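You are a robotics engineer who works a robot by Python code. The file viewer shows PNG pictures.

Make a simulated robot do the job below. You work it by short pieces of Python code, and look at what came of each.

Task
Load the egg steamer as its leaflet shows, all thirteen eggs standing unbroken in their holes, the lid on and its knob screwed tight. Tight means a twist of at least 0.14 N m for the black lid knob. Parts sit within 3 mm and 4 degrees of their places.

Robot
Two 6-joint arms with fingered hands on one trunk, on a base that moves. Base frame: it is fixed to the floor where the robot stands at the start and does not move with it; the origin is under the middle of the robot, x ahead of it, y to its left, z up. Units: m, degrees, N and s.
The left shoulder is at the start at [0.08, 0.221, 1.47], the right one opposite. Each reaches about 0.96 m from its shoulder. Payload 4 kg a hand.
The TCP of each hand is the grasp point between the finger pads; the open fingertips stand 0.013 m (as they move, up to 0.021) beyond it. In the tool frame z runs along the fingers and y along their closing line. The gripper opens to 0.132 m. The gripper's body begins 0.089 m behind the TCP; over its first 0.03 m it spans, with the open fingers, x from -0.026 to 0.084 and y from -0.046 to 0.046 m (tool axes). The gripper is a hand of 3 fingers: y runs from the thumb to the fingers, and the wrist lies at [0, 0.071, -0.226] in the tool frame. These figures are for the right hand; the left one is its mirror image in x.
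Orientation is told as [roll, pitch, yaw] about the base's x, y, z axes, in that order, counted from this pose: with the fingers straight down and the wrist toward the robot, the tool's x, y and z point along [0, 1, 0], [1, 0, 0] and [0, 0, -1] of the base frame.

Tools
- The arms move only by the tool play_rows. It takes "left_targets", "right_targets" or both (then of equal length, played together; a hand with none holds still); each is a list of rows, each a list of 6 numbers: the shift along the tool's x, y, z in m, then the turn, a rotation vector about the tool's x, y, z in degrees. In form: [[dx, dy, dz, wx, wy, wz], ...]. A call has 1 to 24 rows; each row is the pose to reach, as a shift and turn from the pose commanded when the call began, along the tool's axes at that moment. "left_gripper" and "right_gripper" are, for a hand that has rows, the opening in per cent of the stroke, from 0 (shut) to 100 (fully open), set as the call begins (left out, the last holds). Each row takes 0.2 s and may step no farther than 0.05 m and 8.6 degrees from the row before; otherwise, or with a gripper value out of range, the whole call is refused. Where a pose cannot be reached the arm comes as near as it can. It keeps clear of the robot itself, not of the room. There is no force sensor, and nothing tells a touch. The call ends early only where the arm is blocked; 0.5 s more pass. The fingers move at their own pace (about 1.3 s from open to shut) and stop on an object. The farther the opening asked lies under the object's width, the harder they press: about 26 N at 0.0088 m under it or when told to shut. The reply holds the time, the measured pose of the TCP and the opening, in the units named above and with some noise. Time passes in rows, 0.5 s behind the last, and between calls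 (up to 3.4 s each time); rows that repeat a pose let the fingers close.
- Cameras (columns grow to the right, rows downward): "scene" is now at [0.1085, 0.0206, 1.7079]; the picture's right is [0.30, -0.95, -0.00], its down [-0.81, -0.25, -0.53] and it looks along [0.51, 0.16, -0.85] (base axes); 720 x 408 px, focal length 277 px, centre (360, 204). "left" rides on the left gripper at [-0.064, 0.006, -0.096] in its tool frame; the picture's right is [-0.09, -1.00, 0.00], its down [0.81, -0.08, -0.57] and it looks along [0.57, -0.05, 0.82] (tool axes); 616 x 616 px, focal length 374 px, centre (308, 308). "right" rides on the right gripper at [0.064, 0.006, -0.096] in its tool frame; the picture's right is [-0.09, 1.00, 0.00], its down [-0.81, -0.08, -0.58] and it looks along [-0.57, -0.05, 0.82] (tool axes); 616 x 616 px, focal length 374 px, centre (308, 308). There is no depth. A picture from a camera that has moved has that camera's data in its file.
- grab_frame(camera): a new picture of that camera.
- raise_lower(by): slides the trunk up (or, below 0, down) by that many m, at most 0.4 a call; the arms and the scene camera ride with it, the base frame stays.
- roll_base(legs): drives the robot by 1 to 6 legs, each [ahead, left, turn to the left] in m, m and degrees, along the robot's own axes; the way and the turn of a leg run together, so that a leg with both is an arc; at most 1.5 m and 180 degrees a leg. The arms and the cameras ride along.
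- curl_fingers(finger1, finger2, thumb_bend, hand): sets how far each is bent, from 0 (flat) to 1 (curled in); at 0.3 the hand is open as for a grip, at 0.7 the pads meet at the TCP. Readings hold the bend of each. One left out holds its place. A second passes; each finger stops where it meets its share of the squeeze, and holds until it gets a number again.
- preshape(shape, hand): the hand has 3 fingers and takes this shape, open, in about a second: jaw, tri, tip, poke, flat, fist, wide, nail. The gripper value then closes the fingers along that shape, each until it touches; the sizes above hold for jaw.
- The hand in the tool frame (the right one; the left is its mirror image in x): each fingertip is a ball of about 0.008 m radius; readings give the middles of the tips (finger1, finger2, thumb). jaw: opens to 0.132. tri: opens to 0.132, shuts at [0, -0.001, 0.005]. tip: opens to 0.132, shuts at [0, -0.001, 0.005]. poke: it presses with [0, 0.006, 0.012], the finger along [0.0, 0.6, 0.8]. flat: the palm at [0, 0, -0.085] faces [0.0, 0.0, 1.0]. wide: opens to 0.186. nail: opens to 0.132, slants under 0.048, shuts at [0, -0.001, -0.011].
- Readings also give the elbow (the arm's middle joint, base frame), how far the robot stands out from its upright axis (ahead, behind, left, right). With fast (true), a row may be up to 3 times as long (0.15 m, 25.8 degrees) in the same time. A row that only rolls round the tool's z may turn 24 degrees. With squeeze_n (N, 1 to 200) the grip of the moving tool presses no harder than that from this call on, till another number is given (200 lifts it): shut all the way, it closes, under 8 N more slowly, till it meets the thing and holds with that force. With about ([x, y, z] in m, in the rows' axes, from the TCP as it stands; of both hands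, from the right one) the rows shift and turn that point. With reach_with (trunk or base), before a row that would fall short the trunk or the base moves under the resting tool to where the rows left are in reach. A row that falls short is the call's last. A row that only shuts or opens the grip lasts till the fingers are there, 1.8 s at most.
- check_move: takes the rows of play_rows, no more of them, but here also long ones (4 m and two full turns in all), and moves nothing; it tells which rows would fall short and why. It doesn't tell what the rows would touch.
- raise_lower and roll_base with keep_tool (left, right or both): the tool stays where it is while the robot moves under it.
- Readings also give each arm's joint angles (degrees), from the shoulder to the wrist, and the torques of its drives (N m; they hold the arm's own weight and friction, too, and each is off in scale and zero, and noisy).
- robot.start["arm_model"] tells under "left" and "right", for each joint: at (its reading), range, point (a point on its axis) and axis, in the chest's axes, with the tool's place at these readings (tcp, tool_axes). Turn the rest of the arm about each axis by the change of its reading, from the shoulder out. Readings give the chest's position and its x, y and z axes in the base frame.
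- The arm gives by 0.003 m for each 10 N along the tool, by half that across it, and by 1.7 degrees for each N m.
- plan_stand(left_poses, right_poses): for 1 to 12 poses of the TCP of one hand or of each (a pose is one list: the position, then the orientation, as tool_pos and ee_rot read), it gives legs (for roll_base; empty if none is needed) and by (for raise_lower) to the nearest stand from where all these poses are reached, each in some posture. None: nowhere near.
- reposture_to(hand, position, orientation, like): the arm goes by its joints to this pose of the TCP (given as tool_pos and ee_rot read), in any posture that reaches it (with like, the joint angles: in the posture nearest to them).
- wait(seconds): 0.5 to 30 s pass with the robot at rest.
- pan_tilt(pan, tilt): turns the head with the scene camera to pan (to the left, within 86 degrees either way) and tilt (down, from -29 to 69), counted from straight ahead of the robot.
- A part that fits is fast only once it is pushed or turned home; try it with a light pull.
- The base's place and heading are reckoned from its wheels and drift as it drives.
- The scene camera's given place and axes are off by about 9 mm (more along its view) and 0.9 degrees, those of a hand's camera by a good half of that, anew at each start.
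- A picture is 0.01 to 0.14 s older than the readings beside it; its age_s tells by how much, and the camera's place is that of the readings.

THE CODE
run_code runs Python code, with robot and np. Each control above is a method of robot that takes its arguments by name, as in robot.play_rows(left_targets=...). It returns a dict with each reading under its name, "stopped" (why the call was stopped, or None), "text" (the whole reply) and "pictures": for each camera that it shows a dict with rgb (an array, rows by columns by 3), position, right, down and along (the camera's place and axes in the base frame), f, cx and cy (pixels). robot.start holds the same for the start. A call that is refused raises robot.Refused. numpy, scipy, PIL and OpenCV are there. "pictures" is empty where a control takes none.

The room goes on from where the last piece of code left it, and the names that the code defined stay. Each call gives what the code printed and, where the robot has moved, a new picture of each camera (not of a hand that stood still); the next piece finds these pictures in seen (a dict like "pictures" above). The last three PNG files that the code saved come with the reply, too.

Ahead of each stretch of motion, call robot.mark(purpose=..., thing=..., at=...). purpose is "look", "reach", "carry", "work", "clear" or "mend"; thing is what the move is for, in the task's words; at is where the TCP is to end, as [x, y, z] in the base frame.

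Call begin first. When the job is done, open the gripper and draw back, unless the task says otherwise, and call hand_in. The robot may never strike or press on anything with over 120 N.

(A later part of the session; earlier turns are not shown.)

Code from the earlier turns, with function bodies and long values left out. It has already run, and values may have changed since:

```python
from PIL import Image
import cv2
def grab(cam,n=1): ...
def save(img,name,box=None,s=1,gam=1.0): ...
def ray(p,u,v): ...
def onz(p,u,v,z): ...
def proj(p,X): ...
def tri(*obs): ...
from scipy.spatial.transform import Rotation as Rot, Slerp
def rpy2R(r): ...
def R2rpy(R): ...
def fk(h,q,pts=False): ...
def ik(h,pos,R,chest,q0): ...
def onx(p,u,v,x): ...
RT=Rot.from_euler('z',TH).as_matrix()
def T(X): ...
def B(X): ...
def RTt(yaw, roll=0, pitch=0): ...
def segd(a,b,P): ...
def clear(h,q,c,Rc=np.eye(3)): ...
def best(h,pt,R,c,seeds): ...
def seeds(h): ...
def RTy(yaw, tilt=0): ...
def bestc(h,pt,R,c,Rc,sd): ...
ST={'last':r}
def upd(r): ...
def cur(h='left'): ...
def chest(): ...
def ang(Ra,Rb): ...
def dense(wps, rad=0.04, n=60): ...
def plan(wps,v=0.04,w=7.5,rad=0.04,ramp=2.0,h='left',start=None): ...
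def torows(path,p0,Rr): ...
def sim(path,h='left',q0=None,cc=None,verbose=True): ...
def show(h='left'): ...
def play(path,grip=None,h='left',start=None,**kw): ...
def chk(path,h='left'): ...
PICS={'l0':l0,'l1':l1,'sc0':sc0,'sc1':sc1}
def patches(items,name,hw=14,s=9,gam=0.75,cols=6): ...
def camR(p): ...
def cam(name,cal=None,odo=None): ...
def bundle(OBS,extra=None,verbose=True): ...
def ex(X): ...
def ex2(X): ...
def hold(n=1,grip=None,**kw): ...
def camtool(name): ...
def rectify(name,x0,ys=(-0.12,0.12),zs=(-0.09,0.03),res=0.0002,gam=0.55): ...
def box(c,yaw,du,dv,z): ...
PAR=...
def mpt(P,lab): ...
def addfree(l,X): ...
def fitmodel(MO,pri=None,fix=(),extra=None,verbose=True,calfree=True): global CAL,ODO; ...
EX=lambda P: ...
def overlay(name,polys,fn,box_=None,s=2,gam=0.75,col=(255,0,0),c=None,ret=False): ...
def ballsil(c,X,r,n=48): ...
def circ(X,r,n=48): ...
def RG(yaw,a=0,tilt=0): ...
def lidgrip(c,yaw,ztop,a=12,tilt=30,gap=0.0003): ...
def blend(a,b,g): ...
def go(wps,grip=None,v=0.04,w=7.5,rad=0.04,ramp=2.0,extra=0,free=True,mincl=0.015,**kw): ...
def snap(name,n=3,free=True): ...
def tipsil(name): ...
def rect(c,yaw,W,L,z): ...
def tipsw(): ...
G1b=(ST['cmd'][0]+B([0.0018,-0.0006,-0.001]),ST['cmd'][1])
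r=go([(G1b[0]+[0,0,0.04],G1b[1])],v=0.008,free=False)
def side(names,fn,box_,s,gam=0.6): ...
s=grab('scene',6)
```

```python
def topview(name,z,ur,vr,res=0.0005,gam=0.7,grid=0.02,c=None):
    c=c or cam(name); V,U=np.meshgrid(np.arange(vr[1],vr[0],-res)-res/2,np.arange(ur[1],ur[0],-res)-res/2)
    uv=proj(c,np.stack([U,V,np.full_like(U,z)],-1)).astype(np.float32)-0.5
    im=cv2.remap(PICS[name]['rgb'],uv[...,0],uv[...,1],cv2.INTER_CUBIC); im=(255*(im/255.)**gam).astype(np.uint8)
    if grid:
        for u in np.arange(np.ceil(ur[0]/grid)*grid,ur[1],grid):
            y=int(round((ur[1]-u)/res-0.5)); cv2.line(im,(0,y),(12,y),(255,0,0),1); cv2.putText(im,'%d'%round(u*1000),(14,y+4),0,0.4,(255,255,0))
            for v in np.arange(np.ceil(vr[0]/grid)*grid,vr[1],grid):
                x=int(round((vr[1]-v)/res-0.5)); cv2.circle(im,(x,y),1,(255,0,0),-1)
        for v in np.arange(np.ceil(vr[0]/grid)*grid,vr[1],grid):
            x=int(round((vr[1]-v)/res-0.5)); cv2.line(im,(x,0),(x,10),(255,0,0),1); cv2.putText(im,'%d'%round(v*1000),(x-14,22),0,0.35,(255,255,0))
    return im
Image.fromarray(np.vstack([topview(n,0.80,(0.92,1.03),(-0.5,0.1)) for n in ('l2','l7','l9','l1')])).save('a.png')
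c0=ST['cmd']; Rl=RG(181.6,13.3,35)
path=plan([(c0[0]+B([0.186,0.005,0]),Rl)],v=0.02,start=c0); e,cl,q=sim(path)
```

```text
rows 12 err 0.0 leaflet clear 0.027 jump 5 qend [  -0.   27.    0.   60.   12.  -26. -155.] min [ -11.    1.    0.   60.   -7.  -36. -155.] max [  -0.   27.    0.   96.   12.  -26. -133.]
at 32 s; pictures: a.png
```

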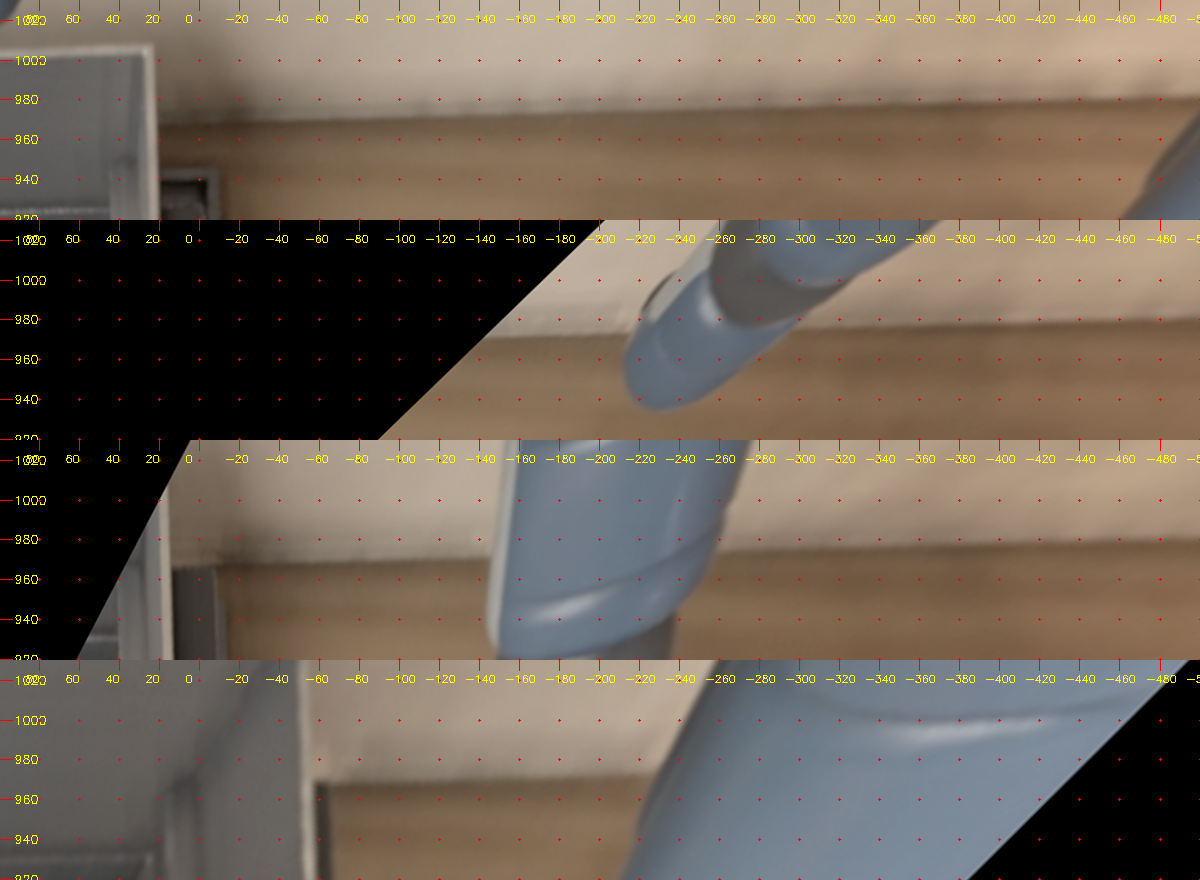

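```python
Rl=RG(181.4,13.3,35)
r=go([(c0[0]+B([0.1895,0.005,0]),Rl)],v=0.02,free=False)
print(tipsw())
def trunk(by):
    r=upd(robot.raise_lower(by=by)); ST['cmd']=(ST['cmd'][0]+[0,0,by],ST['cmd'][1]); show()
    print('  meas-cmd mm',(T(cur()[0]-ST['cmd'][0])*1000).round(1),r['left_joint torques']); return r
s=grab('scene',6); save(s['rgb'],'b.png',(330,175,470,295),8,0.75)
p=snap('l14',free=False); save(p['rgb'],'a.png',None,2,0.7)
```

```text
rows 12 err 0.0 leaflet clear 0.028 jump 5 qend [  -0.   28.    0.   59.   13.  -25. -156.] min [ -11.    1.    0.   59.   -7.  -36. -156.] max [  -0.   28.    0.   96.   13.  -25. -133.]
t 35.4 TCP(table) [ 0.8653 -0.175   0.9306] rpy(table) [  34.8   12.9 -178.8] w 0.0691 q [0.0, 27.7, 0.0, 59.1, 13.8, -25.4, -156.5] chest z 1.4694
  meas-cmd mm [ 1.7 -1.1 -1.8] deg [ 0.19  0.4  -0.15] tips [[-0.012, 0.0446, 0.0055], [0.0112, 0.0425, 0.0059], [-0.0005, -0.0441, 0.0043]] tq [-0.8, 19.89, -0.4, 8.94, 0.38, 1.25, 0.18]
[[ 0.8243 -0.1691  0.9096]
 [ 0.8238 -0.1884  0.9226]
 [ 0.9092 -0.1761  0.9367]]
  cam-tool mm [-1.6 -0.2  0.6]
at 35 s; pictures: scene, left, b.png, a.png
```

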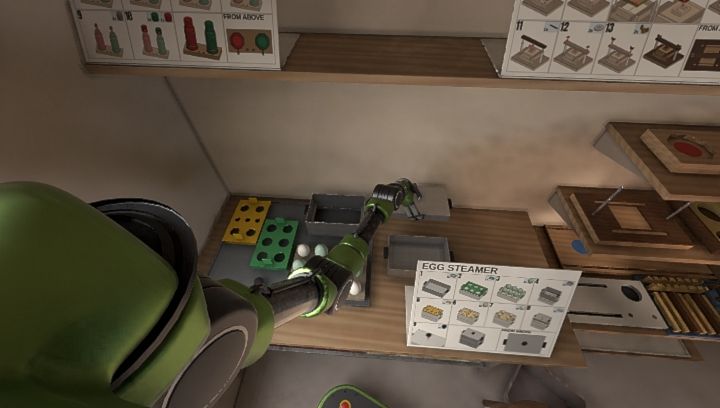

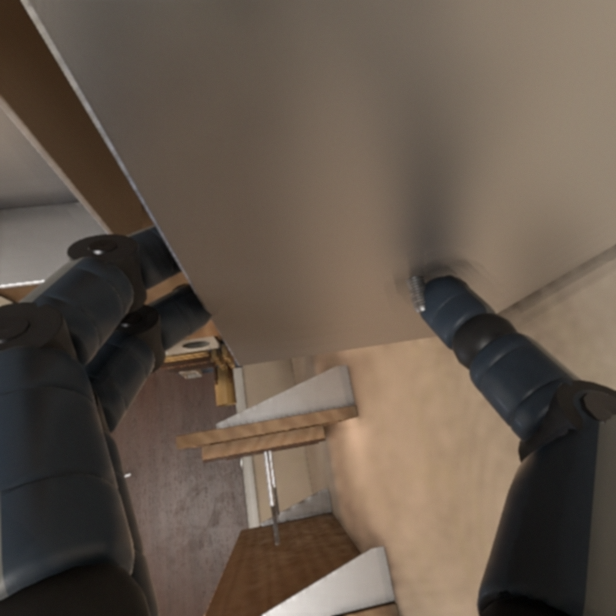

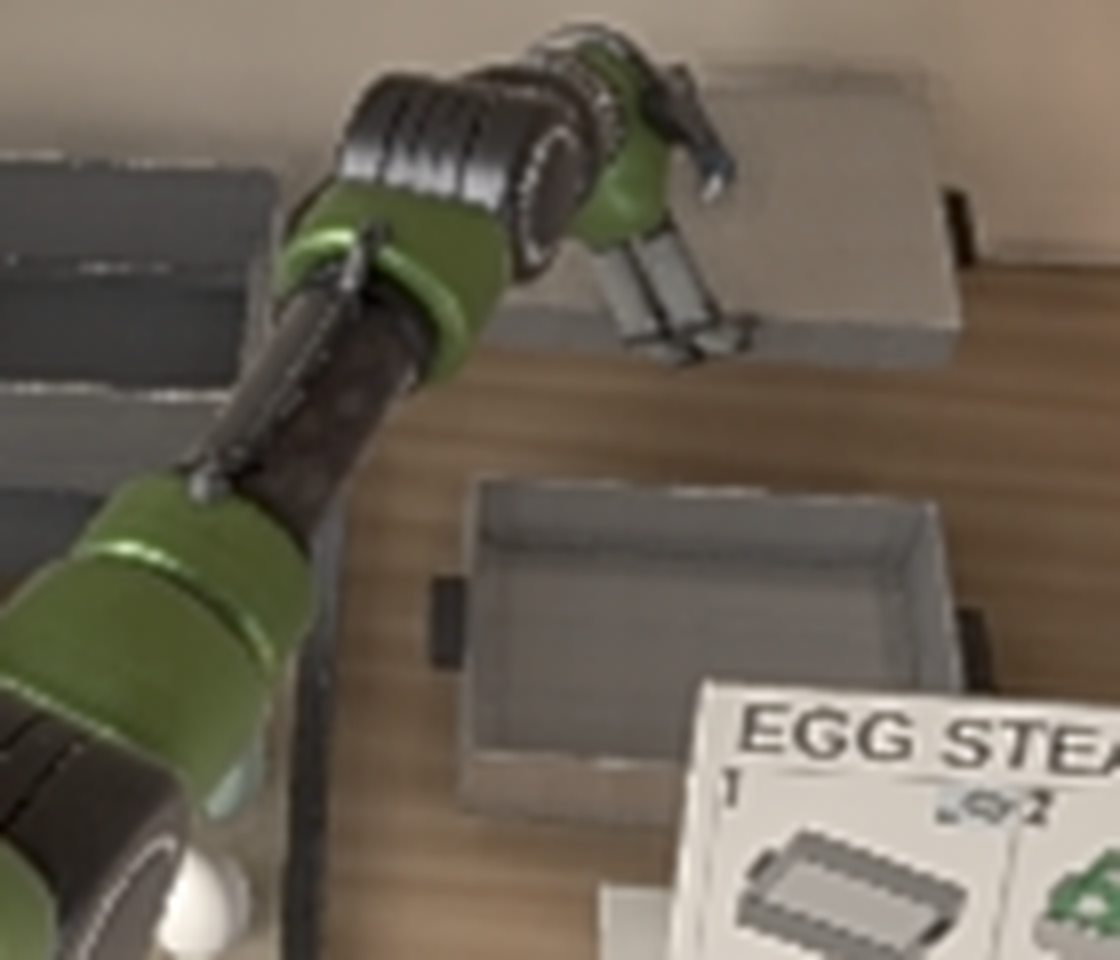

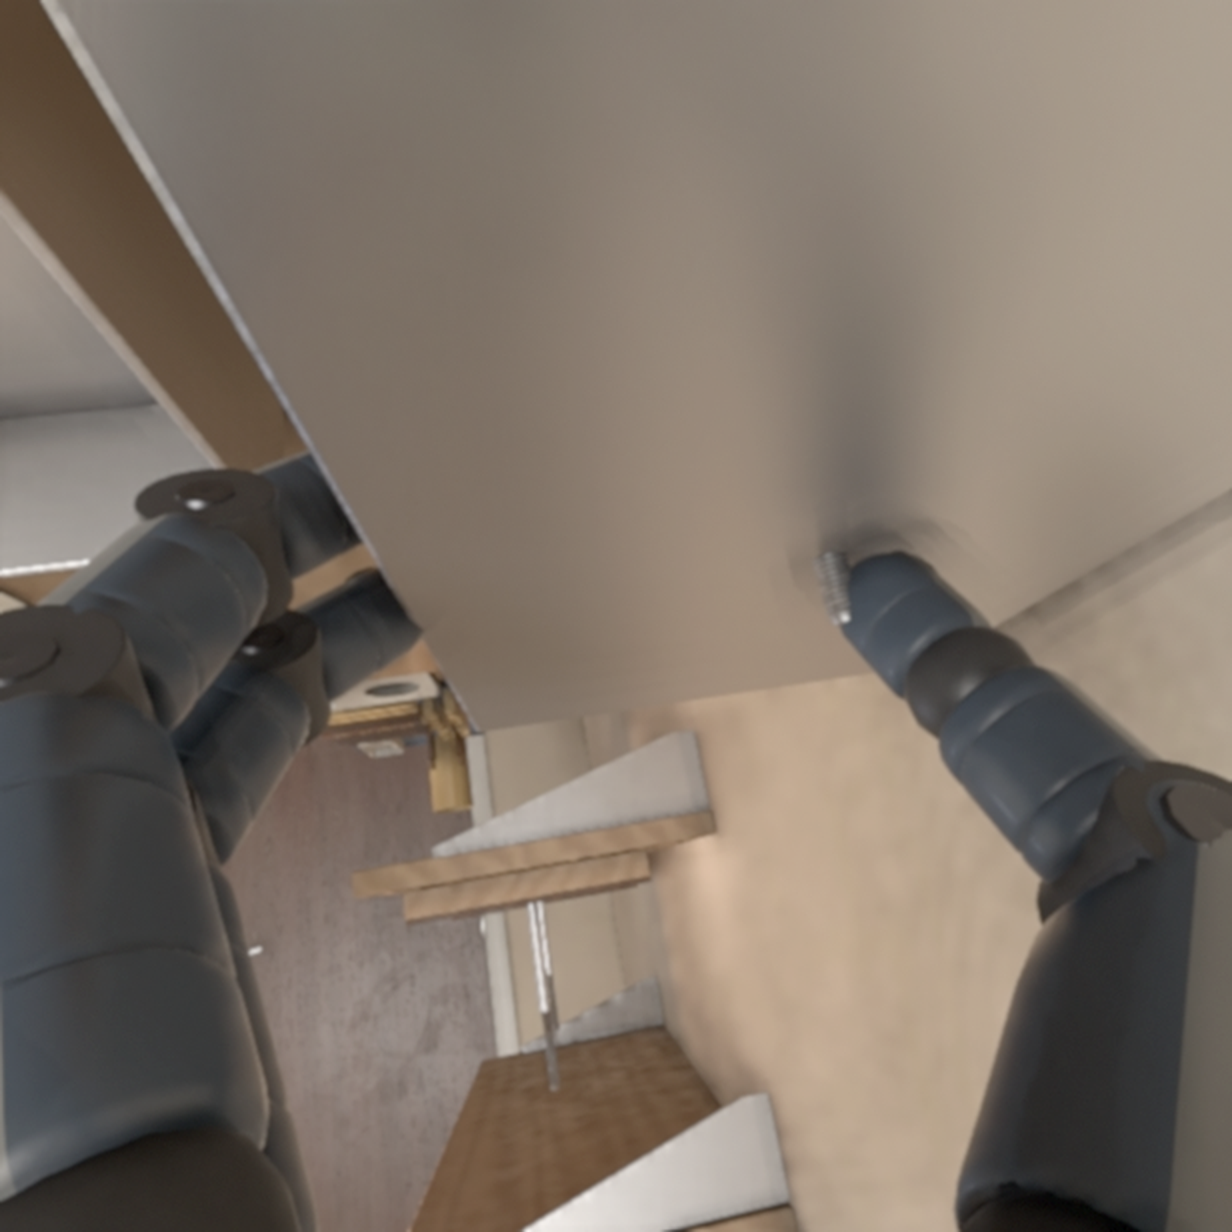

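```python
r=trunk(-0.068)
def down(dz,steps=1,v=0.004,**kw):
    c=ST['cmd']; return go([(c[0]+[0,0,-dz],c[1])],v=v,free=False,**kw)
def lower_until(first,step,maxd,thr=0.6,tol=0.0012):
    t0=np.array(ST['last']['left_joint torques']); e0=(cur()[0]-ST['cmd'][0])[2]; d=0; s=first
    while d+s<=maxd+1e-9:
        r=down(s); d+=s; s=step
        t=np.array(r['left_joint torques']); e=(cur()[0]-ST['cmd'][0])[2]-e0
        print('   lowered',round(d,4),'dz',round(e*1000,1),'dtq',(t-t0).round(2))
        if abs(t-t0)[5]>thr or e>0.0025: break
    return d
lower_until(0.014,0.004,0.028)
p=snap('l15',free=False); save(p['rgb'],'a.png',None,2,0.7); print(tipsw())
```

```text
t 36.8 TCP(table) [ 0.864  -0.1755  0.8639] rpy(table) [  34.8   12.9 -178.8] w 0.0691 q [0.0, 27.6, 0.0, 59.4, 13.7, -25.6, -156.4] chest z 1.4016
  meas-cmd mm [ 0.4 -1.7 -0.5] [-0.39, 19.53, -0.31, 8.78, 0.52, 1.34, 0.12]
rows 6 err 0.0 leaflet clear 0.115 jump 1 qend [  -0.   28.    0.   56.   15.  -23. -157.] min [  -0.   28.    0.   56.   13.  -25. -157.] max [  -0.   28.    0.   59.   15.  -23. -156.]
t 38.5 TCP(table) [ 0.8644 -0.1758  0.8485] rpy(table) [  34.8   12.9 -178.8] w 0.0691 q [0.0, 28.1, 0.0, 56.0, 15.3, -22.8, -158.1] chest z 1.4016
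  meas-cmd mm [ 0.8 -1.9 -1.9] deg [ 0.19  0.4  -0.15] tips [[-0.012, 0.0446, 0.0055], [0.0112, 0.0425, 0.0059], [-0.0005, -0.0441, 0.0043]] tq [-0.47, 20.14, -0.45, 8.35, 0.51, 1.32, 0.1]
   lowered 0.014 dz -1.4 dtq [-0.08  0.61 -0.14 -0.43 -0.01 -0.02 -0.02]
rows 4 err 0.0 leaflet clear 0.116 jump 1 qend [  -0.   29.    0.   55.   15.  -22. -158.] min [  -0.   28.    0.   55.   15.  -23. -158.] max [  -0.   29.    0.   56.   15.  -22. -157.]
t 39.6 TCP(table) [ 0.8637 -0.1752  0.8454] rpy(table) [  34.8   12.9 -178.9] w 0.0691 q [0.0, 28.5, 0.0, 54.8, 15.9, -22.0, -158.8] chest z 1.4016
  meas-cmd mm [ 0.1 -1.3 -1. ] deg [ 0.19  0.4  -0.25] tips [[-0.012, 0.0446, 0.0055], [0.0112, 0.0425, 0.0059], [-0.0005, -0.0441, 0.0043]] tq [-0.43, 19.29, -0.41, 8.19, 0.53, 1.31, 0.12]
   lowered 0.018 dz -0.5 dtq [-0.04 -0.24 -0.1  -0.59  0.01 -0.03  0.  ]
rows 4 err 0.0 leaflet clear 0.116 jump 1 qend [  -0.   29.    0.   54.   16.  -21. -159.] min [  -0.   29.    0.   54.   15.  -22. -159.] max [  -0.   29.    0.   55.   16.  -21. -158.]
t 40.6 TCP(table) [ 0.8644 -0.1753  0.8433] rpy(table) [  34.8   12.9 -178.8] w 0.069 q [0.0, 28.6, 0.0, 54.1, 16.3, -21.5, -159.2] chest z 1.4029
  meas-cmd mm [ 0.8 -1.5  0.9] deg [ 0.19  0.4  -0.15] tips [[-0.012, 0.0446, 0.0055], [0.0129, 0.0411, 0.0049], [-0.0005, -0.0441, 0.0043]] tq [0.02, 18.27, -0.4, 6.85, 0.2, 0.91, -0.11]
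   lowered 0.022 dz 1.4 dtq [ 0.41 -1.26 -0.09 -1.93 -0.32 -0.43 -0.23]
rows 4 err 0.0 leaflet clear 0.117 jump 1 qend [  -0.   29.    0.   52.   17.  -20. -159.] min [  -0.   29.    0.   52.   16.  -21. -159.] max [  -0.   29.    0.   53.   17.  -20. -159.]
t 41.6 TCP(table) [ 0.8645 -0.1754  0.8429] rpy(table) [  35.    13.  -178.8] w 0.069 q [0.0, 28.9, 0.0, 53.3, 16.7, -20.9, -159.6] chest z 1.4021
  meas-cmd mm [ 0.9 -1.5  4.5] deg [-0.01  0.3  -0.2 ] tips [[-0.012, 0.0446, 0.0055], [0.0129, 0.0411, 0.0049], [-0.0005, -0.0441, 0.0043]] tq [-0.46, 14.7, -0.53, 4.41, -0.15, 0.28, -0.29]
   lowered 0.026 dz 5.0 dtq [-0.07 -4.83 -0.22 -4.37 -0.67 -1.06 -0.41]
  cam-tool mm [-0.2  1.  -1.2]
[[ 0.8234 -0.1695  0.8218]
 [ 0.824  -0.1896  0.837 ]
 [ 0.9083 -0.1765  0.8491]]
at 42 s; pictures: scene, right, left, a.png
```

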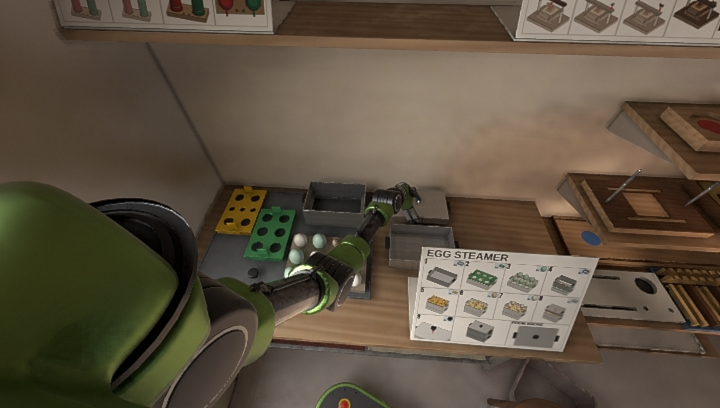

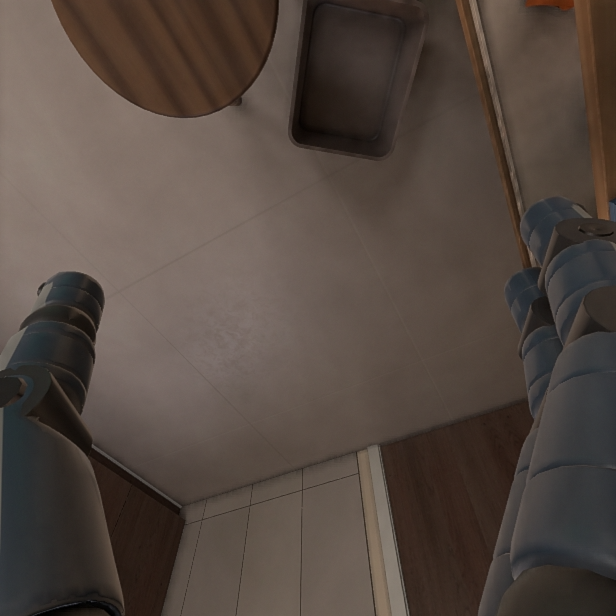

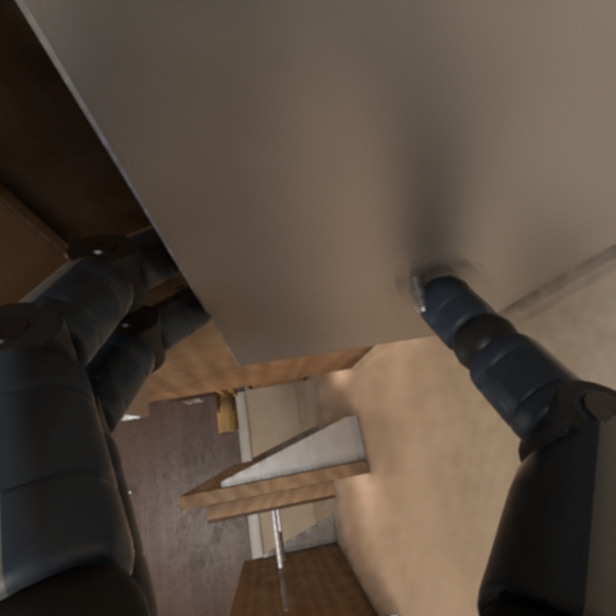

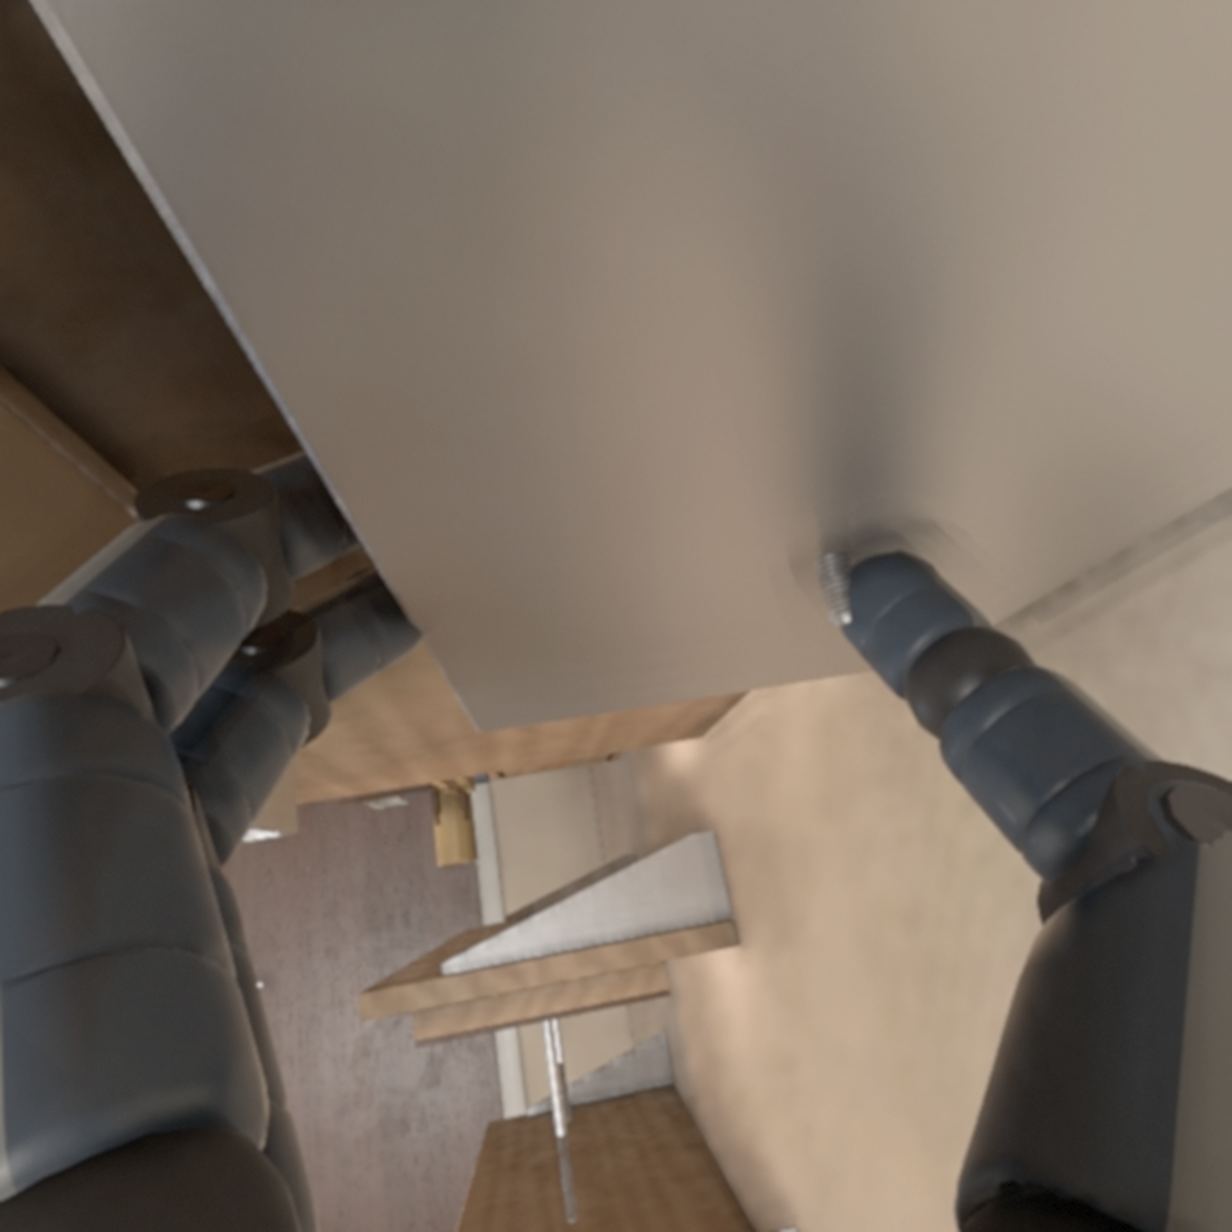

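```python
robot.mark(purpose='clear',thing='lid',at=list(map(float,B([0.74,-0.06,0.985]))))
c=ST['cmd']; r=go([(c[0]+[0,0,0.0055],c[1])],grip=67,extra=1,free=False)
REL_LID=ST['cmd']; p=snap('l16'); print(tipsw())
r=trunk(0.068)
r=go([(ST['cmd'][0]+B([-0.03,0.02,0.04]),RG(184,10,28)),(B([0.745,-0.075,0.985]),RG(205,0,5))],grip=100)
p=snap('l17'); save(p['rgb'],'a.png',None,2,0.7)
s=PICS['scB']=grab('scene',6); save(s['rgb'],'b.png',(190,175,480,330),5,0.75)
```

```text
rows 4 err 0.0 leaflet clear 0.116 jump 1 qend [  -0.   29.    0.   53.   16.  -21. -159.] min [  -0.   29.    0.   52.   16.  -21. -159.] max [  -0.   30.    0.   53.   16.  -20. -159.]
t 42.9 TCP(table) [ 0.8645 -0.1758  0.8431] rpy(table) [  34.8   13.1 -178.8] w 0.0877 q [-0.1, 28.7, 0.0, 53.9, 16.2, -21.2, -159.2] chest z 1.4026
  meas-cmd mm [ 0.9 -1.9 -0.8] deg [ 0.19  0.2  -0.15] tips [[-0.0114, 0.0529, 0.0047], [0.0121, 0.0521, 0.0045], [0.0003, -0.0539, 0.0038]] tq [-0.61, 18.08, -0.28, 6.68, 0.3, 0.78, 0.04]
  cam-tool mm [0.3 1.6 0. ]
[[ 0.8152 -0.1701  0.821 ]
 [ 0.8133 -0.1893  0.8344]
 [ 0.9177 -0.1771  0.8524]]
t 44.2 TCP(table) [ 0.8653 -0.1745  0.911 ] rpy(table) [  34.8   13.1 -178.8] w 0.0872 q [0.0, 28.8, 0.0, 53.8, 16.3, -21.1, -159.3] chest z 1.4693
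  meas-cmd mm [ 1.7 -0.6 -0.9] [-0.25, 18.09, -0.34, 6.95, 0.29, 0.61, 0.04]
rows 8 err 0.0 leaflet clear 0.109 jump 12 qend [  -8.   20.    0.   91.  -29.  -83. -127.] min [  -8.   20.    0.   59.  -29.  -83. -153.] max [  -1.   27.    0.   91.   10.  -25. -127.]
t 46.7 TCP(table) [ 0.7464 -0.076   0.9865] rpy(table) [   5.1   -0.3 -155. ] w 0.1314 q [-7.5, 19.6, 0.0, 90.9, -29.0, -82.2, -127.1] chest z 1.4693
  meas-cmd mm [ 1.4 -1.   1.5] deg [-0.22  0.23  0.  ] tips [[-0.012, 0.0739, 0.0054], [0.0119, 0.0746, 0.0048], [-0.0002, -0.0749, 0.004]] tq [-0.77, 15.11, -0.64, 6.29, -0.25, 0.31, -0.05]
  cam-tool mm [ 2.3 -0.6  0.6]
at 47 s; pictures: scene, right, left, a.png, b.png
```

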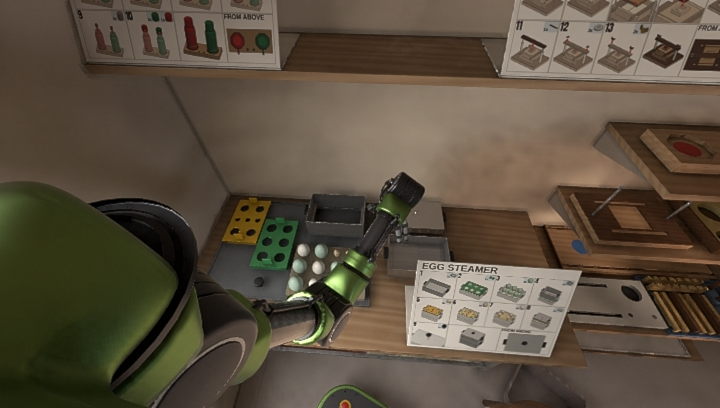

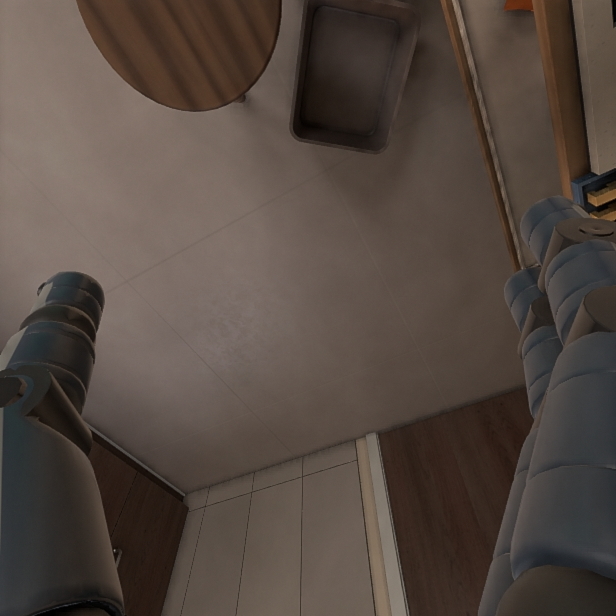

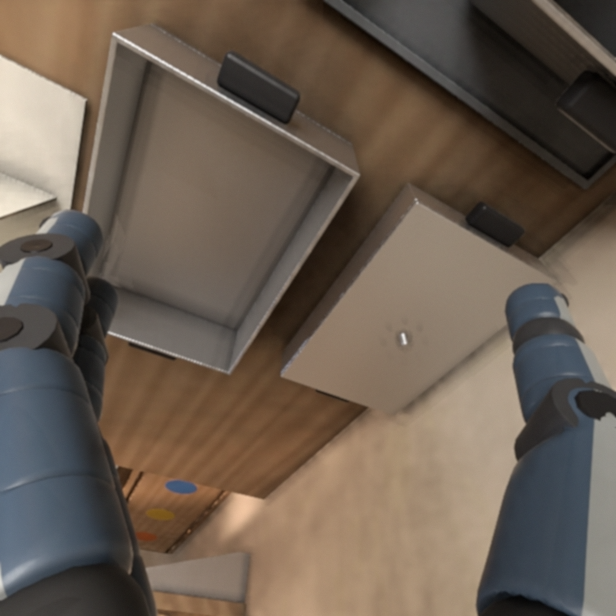

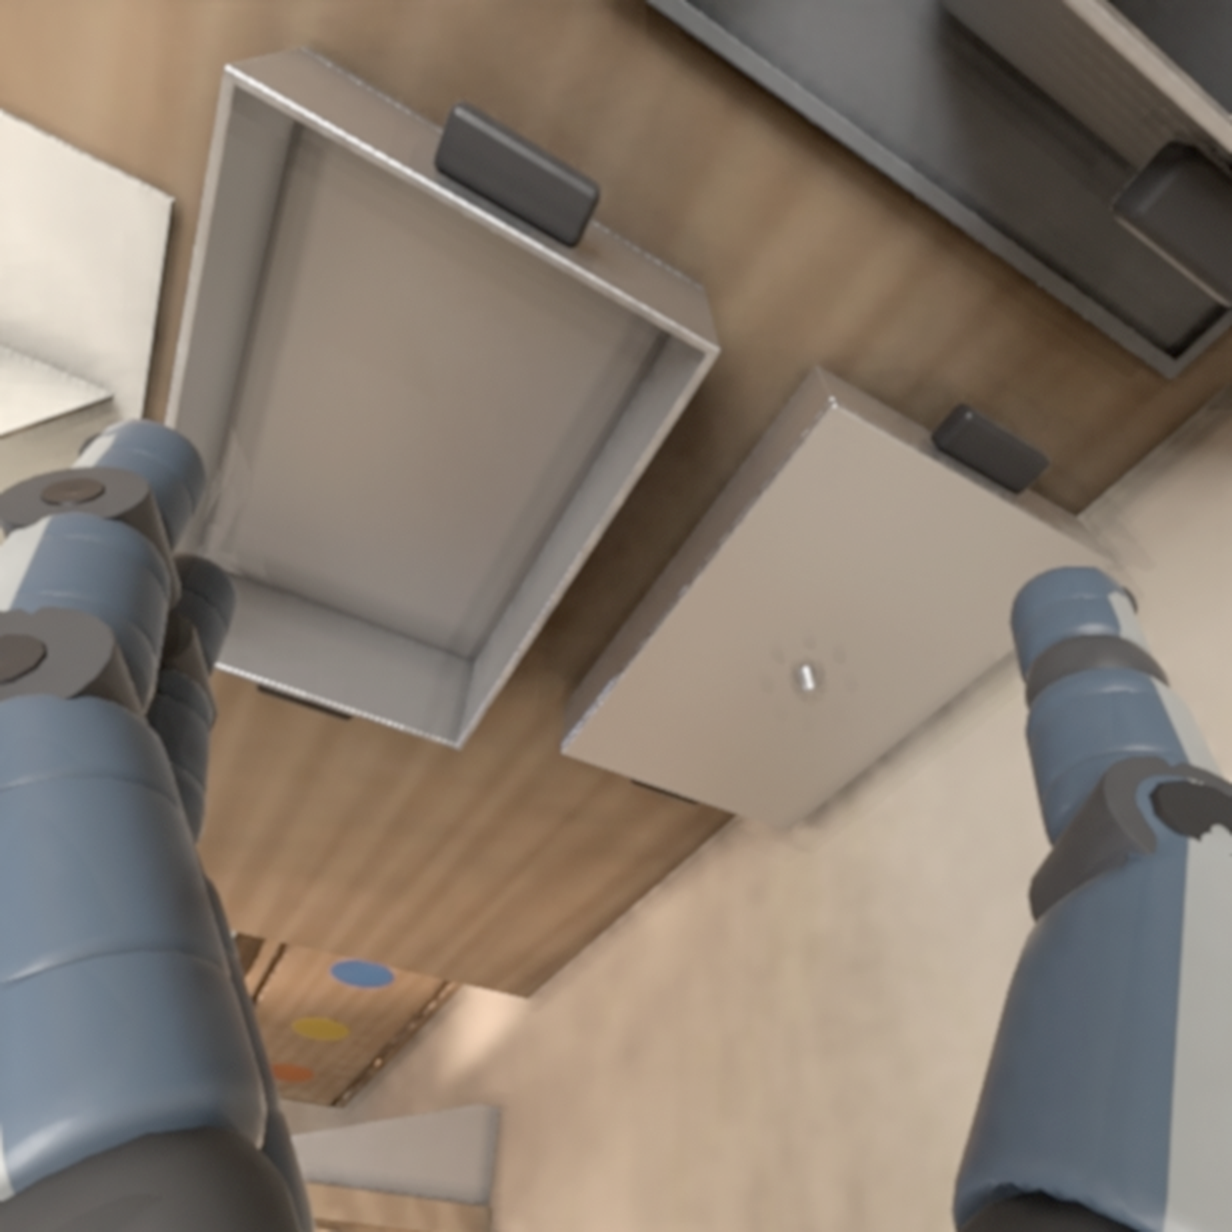

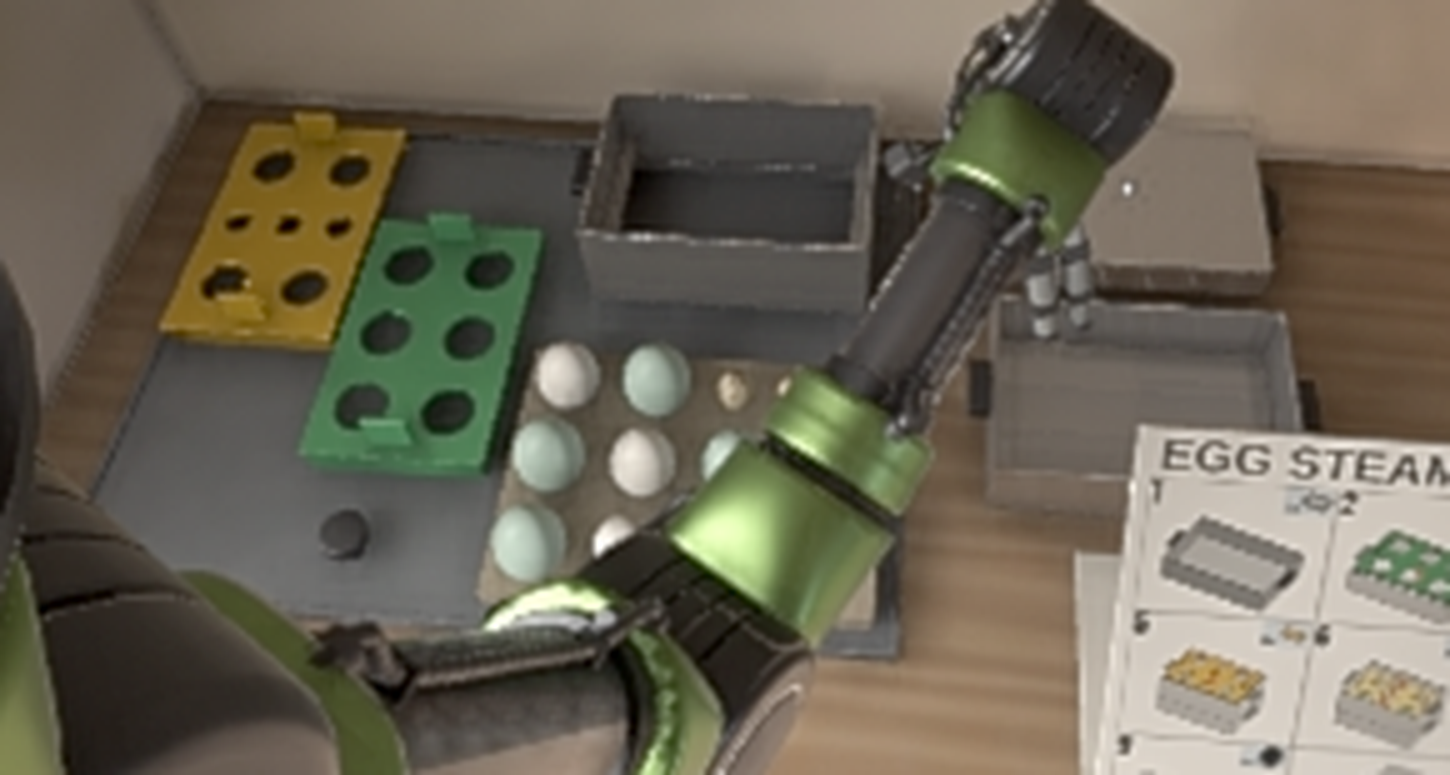

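```python
c17=cam('l17')
pts=[('l17','NL',111.5,33),('l17','FL',361,174.5),('l17','FR',230,374.5),('l17','NLi',117,40),('l17','FLi',352.5,176.5),('l17','floorFR',235,331),('l17','lidNL',416,201),('l17','lidNR',280,376),('l17','stud',403,335),
('l1','gNR',402.5,36.5),('l1','gFR',451.5,287),('l1','gFL',606.5,242)]
patches(pts,'a.png')
for o in pts[:5]: print(o[1],onz(c17,o[2],o[3],0.8559))
print('model',np.array(rect((PAR['Bu'],PAR['Bv']),1.6,PAR['W'],PAR['L'],0.8559)))
for z in (0.802,0.804): print('floor',onz(c17,235,331,z))
for o in pts[6:9]: print(o[1],onz(c17,o[2],o[3],0.8373))
for z in (0.830,0.838):
    print(z,[onz(cam('l1'),o[2],o[3],z) for o in pts[9:]])
Image.fromarray(np.hstack([topview(n,0.834,(0.58,0.85),(0.25,0.45),res=0.0003) for n in ('l0','l1')])).save('b.png')
```

```text
NL [ 0.6318 -0.0748  0.8559]
FL [ 0.7752 -0.0698  0.8559]
FR [ 0.7804 -0.2848  0.8559]
NLi [ 0.6347 -0.0763  0.8559]
FLi [ 0.7715 -0.0734  0.8559]
model [[ 0.6331 -0.0753  0.8559]
 [ 0.7753 -0.0713  0.8559]
 [ 0.7813 -0.2853  0.8559]
 [ 0.6391 -0.2893  0.8559]
 [ 0.6331 -0.0753  0.8559]]
floor [ 0.7756 -0.2834  0.802 ]
floor [ 0.7751 -0.2814  0.804 ]
lidNL [ 0.8236 -0.0706  0.8373]
lidNR [ 0.8309 -0.2839  0.8373]
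stud [ 0.8991 -0.1748  0.8373]
0.83 [array([0.6129, 0.2811, 0.83  ]), array([0.8192, 0.2885, 0.83  ]), array([0.8167, 0.4222, 0.83  ])]
0.838 [array([0.6123, 0.2796, 0.838 ]), array([0.8131, 0.2867, 0.838 ]), array([0.8107, 0.4168, 0.838 ])]
at 47 s; pictures: a.png, b.png
```

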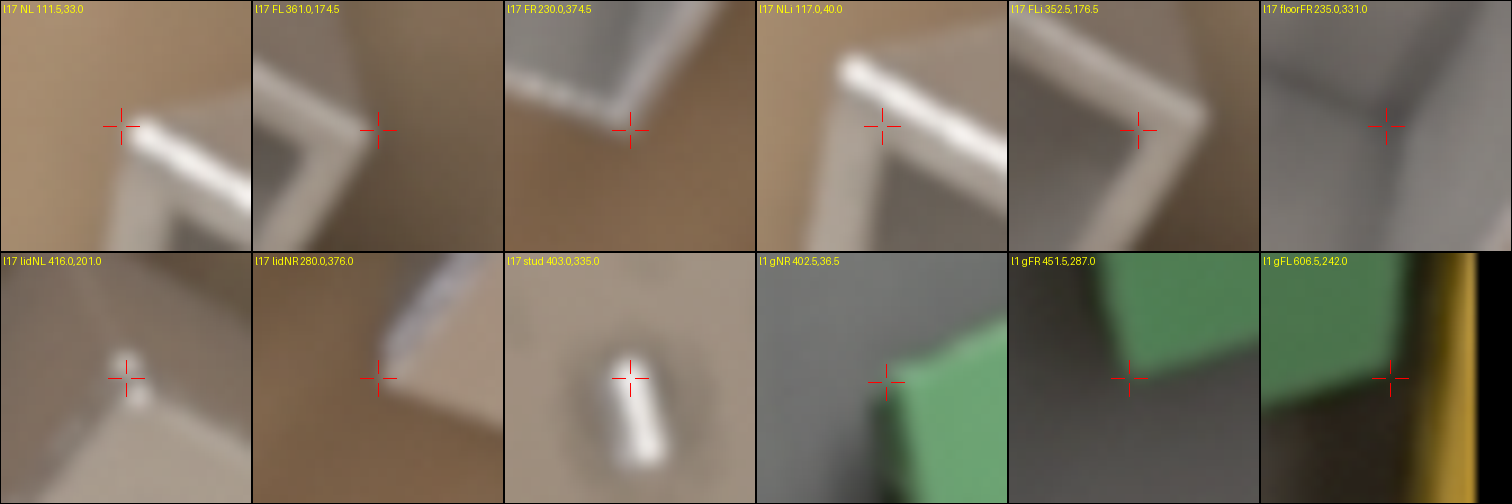

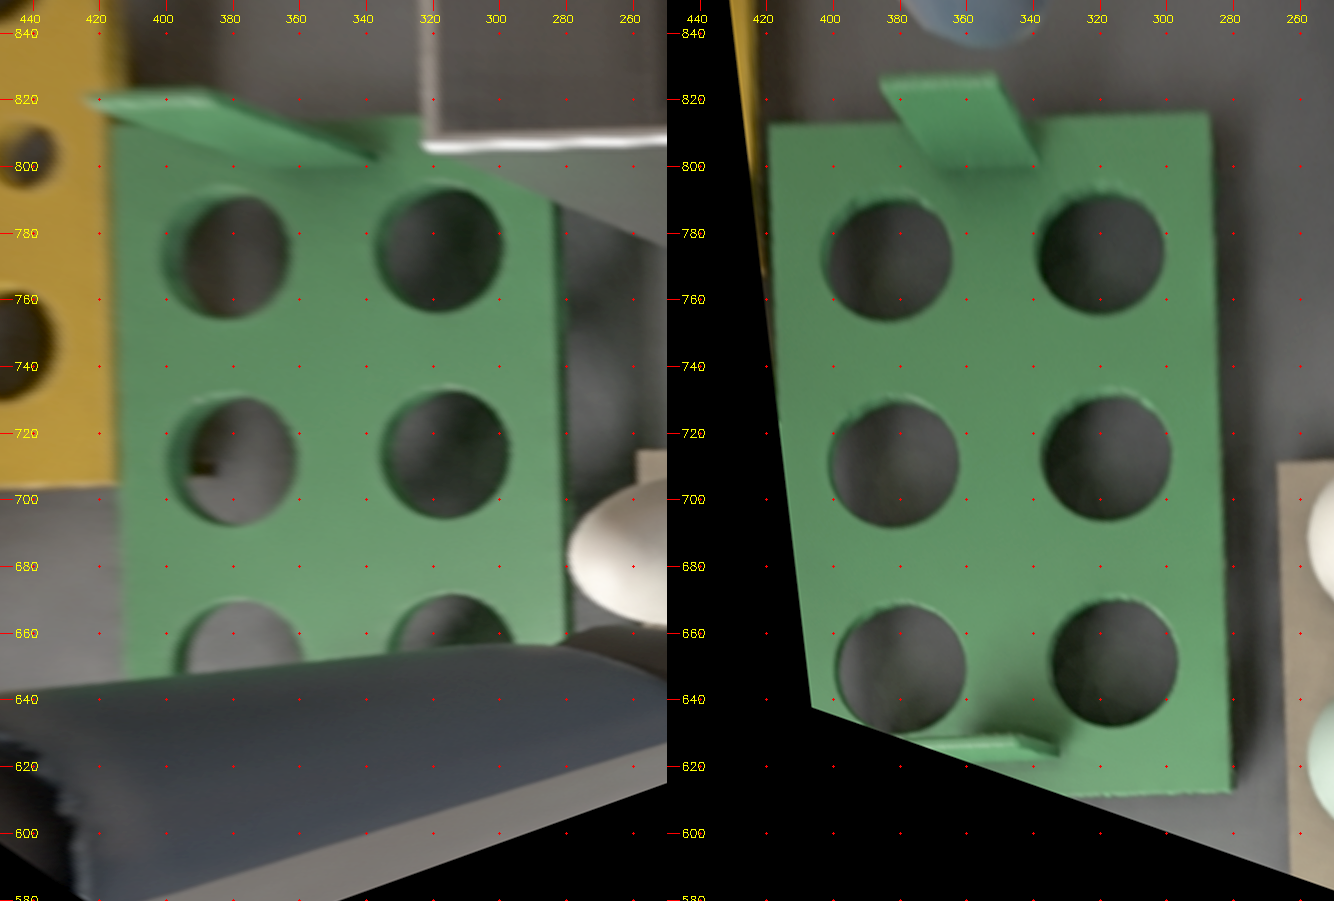

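```python
def jpath(goal,qseed,n=14,bump=0.0):
    c,Rc=chest(); q0=np.array(ST['last']['left_joint angles'],float)
    q1,e=ik('left',Rc.T@(goal[0]+[0,0,0.005]-c),Rc.T@goal[1],np.zeros(3),qseed); assert e<0.5,e
    def F(q): p,R=fk('left',q); return Rc@p+c-[0,0,0.005],Rc@R
    s0=ST['cmd']; f0=F(q0); dp=s0[0]-f0[0]; dr=Rot.from_matrix(s0[1]@f0[1].T).as_rotvec(); W=[]
    for t in np.linspace(0,1,n+1)[1:]:
        p,R=F(q0+(q1-q0)*t); W.append((p+dp*(1-t)+[0,0,bump*np.sin(np.pi*t)],Rot.from_rotvec(dr*(1-t)).as_matrix()@R))
    W[-1]=goal; print('q1',q1.round(0)); return W
GR=dict(c=np.array([0.7125,0.3502]),yaw=1.7,z=0.8335)
goal=(B([*GR['c'],0.94]),RG(181.7))
W=jpath(goal,[45,0,0,100,20,-65,150])
for p_,R_ in W: print(T(p_),R2rpy(RT.T@R_).round(0),'lowest tip',min((p_+R_@np.array([0,y,0.013]))[2] for y in(-0.08,0.08)).round(3),'cam',T(p_+R_@[-0.085,0,-0.09]))
path=plan(W,v=0.05,w=14,rad=0.01,start=ST['cmd']); sim(path)
print(robot.check_move(left_targets=torows(path[:24],*ST['cmd']))['text'])
```

```text
q1 [ 47.  10.   0.  96.  16. -70. 156.]
[ 0.7721 -0.0768  0.9879] [  19.   -6. -138.] lowest tip 0.968 cam [0.702  0.008  1.0447]
[ 0.8049 -0.0674  0.9987] [  31.  -15. -121.] lowest tip 0.967 cam [0.7071 0.0015 1.0307]
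[ 0.8395 -0.0434  1.0145] [  40.  -27. -105.] lowest tip 0.97 cam [ 0.7226 -0.0047  1.0269]
[ 0.8709 -0.004   1.0314] [ 46. -40. -89.] lowest tip 0.973 cam [ 0.7471 -0.0043  1.0327]
[0.8942 0.0491 1.0457] [ 46. -55. -70.] lowest tip 0.975 cam [0.7775 0.0078 1.0461]
[0.9055 0.1119 1.054 ] [ 34. -68. -40.] lowest tip 0.976 cam [0.809 0.035 1.064]
[0.9027 0.1783 1.054 ] [ -5. -73.  17.] lowest tip 0.974 cam [0.8363 0.0777 1.0823]
[0.886  0.2415 1.0452] [-39. -65.  68.] lowest tip 0.968 cam [0.8543 0.1338 1.0973]
[0.8578 0.2953 1.0285] [-47. -51.  95.] lowest tip 0.96 cam [0.8593 0.1985 1.1056]
[0.8224 0.3351 1.0065] [-44. -37. 113.] lowest tip 0.951 cam [0.8497 0.2655 1.1051]
[0.7852 0.3585 0.9827] [-38. -24. 130.] lowest tip 0.941 cam [0.8262 0.3278 1.0954]
[0.7518 0.3662 0.9613] [-28. -12. 146.] lowest tip 0.933 cam [0.7918 0.3794 1.0777]
[0.7267 0.3616 0.946 ] [-15.  -4. 163.] lowest tip 0.928 cam [0.7512 0.4157 1.0546]
[0.7125 0.3502 0.94  ] [   0.    0. -178.] lowest tip 0.927 cam [0.71   0.4352 1.03  ]
rows 27 err 0.0 leaflet clear 0.115 jump 12 qend [ 47.  10.   0.  96.  16. -70. 156.] min [  -7.   10.    0.   91.  -29.  -82. -124.] max [ 47.  20.   0.  96.  16. -70. 156.]
left hand would fall short: row 15, 16, 17, 18, 19, 20, 21, 22, 23, 24 (row 15: joint 6 at its end (1 is at the shoulder); short by 0.018 m and 155.0 degrees; another posture of the arm reaches the last pose; with reach_with the robot looks for a place from which the rows are in reach)
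left fingertips at the last pose, as now bent (base frame): [[0.612, 0.475, 0.951], [0.607, 0.453, 0.944], [0.755, 0.434, 0.936]]
at 47 s; pictures: scene
```

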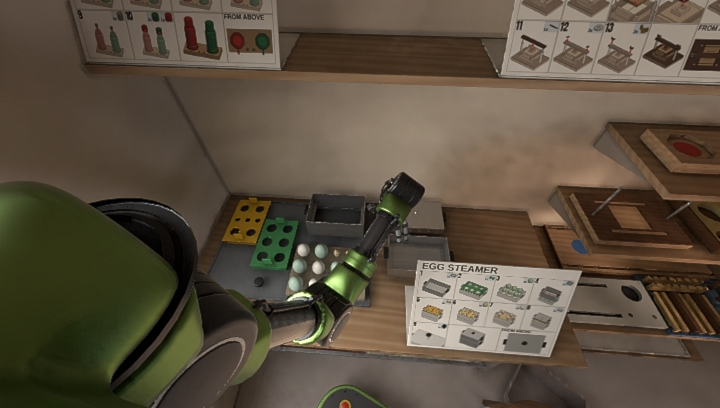

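```python
def torows(path,p0,Rr):
    out=[];prev=np.zeros(3)
    for p,R in path:
        w=np.degrees(Rot.from_matrix(Rr.T@R).as_rotvec()); n=np.linalg.norm(w)
        if n>90:
            w2=w*(n-360)/n
            if np.linalg.norm(w2-prev)<np.linalg.norm(w-prev): w=w2
        prev=w; out.append(list(map(float,np.r_[Rr.T@(p-p0),w])))
    return out
W=jpath(goal,[45,0,0,100,20,-65,150]); n=len(W)
W=[(p_+B([-0.10,0,0.0])*np.sin(np.pi*(i+1)/n)**2,R_) for i,(p_,R_) in enumerate(W)]
path=plan(W,v=0.06,w=16,rad=0.01,start=ST['cmd']); e,cl,q=sim(path)
txt=robot.check_move(left_targets=torows(path[:24],*ST['cmd']))['text']; print(txt)
if 'every row is in reach' in txt and len(path)<=24:
    robot.mark(purpose='reach',thing='green rack',at=list(map(float,B([*GR['c'],0.85]))))
    r=upd(robot.preshape(shape='wide',hand='left'))
    r=go(W,v=0.06,w=16,rad=0.01,grip=68,fast=True)
    p=snap('l18'); save(p['rgb'],'a.png',None,2,0.7)
```

```text
q1 [ 47.  10.   0.  96.  16. -70. 156.]
rows 24 err 0.0 leaflet clear 0.115 jump 13 qend [ 47.  10.   0.  96.  16. -70. 156.] min [  -7.    0.    0.   91.  -29.  -83. -124.] max [ 47.  20.   0. 112.  16. -70. 156.]
left hand would fall short: row 19, 20, 21, 22, 23, 24 (row 19: joint 6 at its end (1 is at the shoulder); short by 0.006 m and 89.0 degrees; another posture of the arm reaches the last pose; with reach_with the robot looks for a place from which the rows are in reach)
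left fingertips at the last pose, as now bent (base frame): [[0.591, 0.435, 0.934], [0.595, 0.411, 0.934], [0.741, 0.445, 0.934]]
at 47 s; pictures: scene
```

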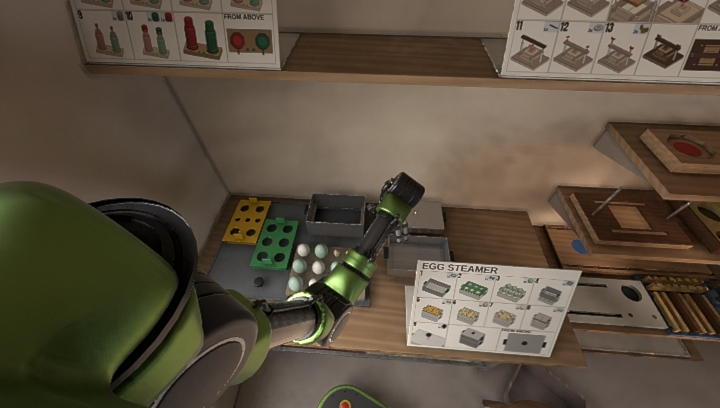

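```python
def ok(wps,**k):
    path=plan(wps,start=ST['cmd'],**k); txt=robot.check_move(left_targets=torows(path[:24],*ST['cmd']))['text']
    if 'every row is in reach' not in txt: print(txt); return False
    return True
robot.mark(purpose='reach',thing='green rack',at=list(map(float,B([*GR['c'],0.85]))))
assert ok(W[:7],v=0.06,w=16,rad=0.01)
r=upd(robot.preshape(shape='wide',hand='left'))
r=go(W[:7],v=0.06,w=16,rad=0.01,grip=68,fast=True)
assert ok(W[7:],v=0.06,w=16,rad=0.01)
r=go(W[7:],v=0.06,w=15,rad=0.01,fast=True,ramp=2.5)
p=snap('l18'); save(p['rgb'],'a.png',None,2,0.7)
```

```text
rows 13 err 0.0 leaflet clear 0.115 jump 13 qend [ 19.   0.   0. 112.  -7. -80.  15.] min [  -7.    0.    0.   91.  -29.  -83. -124.] max [ 19.  20.   0. 112.  -7. -80.  15.]
t 50.9 TCP(table) [0.8025 0.1776 1.0528] rpy(table) [ -4.8 -72.8  16.6] w 0.1264 q [19.4, 0.0, 0.0, 112.0, -6.8, -79.7, 14.4] chest z 1.4701
  meas-cmd mm [-0.2 -0.6 -1.2] deg [ 0.06  0.34 -0.18] tips [[-0.0118, 0.0711, 0.0046], [0.0113, 0.0708, 0.005], [-0.0004, -0.0726, 0.0038]] tq [-1.08, 8.77, -0.52, 6.57, -0.11, 0.54, -0.01]
rows 14 err 0.0 leaflet clear 0.259 jump 13 qend [ 47.  10.   0.  96.  16. -70. 156.] min [ 19.   0.   0.  96.  -7. -80.  17.] max [ 47.  11.   0. 112.  16. -70. 156.]
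t 54.1 TCP(table) [0.7153 0.3508 0.9383] rpy(table) [  -0.2   -0.3 -178.6] w 0.1264 q [47.4, 10.6, 0.0, 95.4, 16.1, -69.4, 155.3] chest z 1.4691
  meas-cmd mm [ 2.8  0.6 -1.7] deg [ 0.19  0.31 -0.3 ] tips [[-0.0118, 0.0711, 0.0046], [0.0113, 0.0708, 0.005], [-0.0004, -0.0726, 0.0038]] tq [-0.36, 12.34, -0.49, 6.52, 0.24, 0.32, 0.02]
  cam-tool mm [0.3 0.2 1.5]
at 54 s; pictures: scene, left, a.png
```

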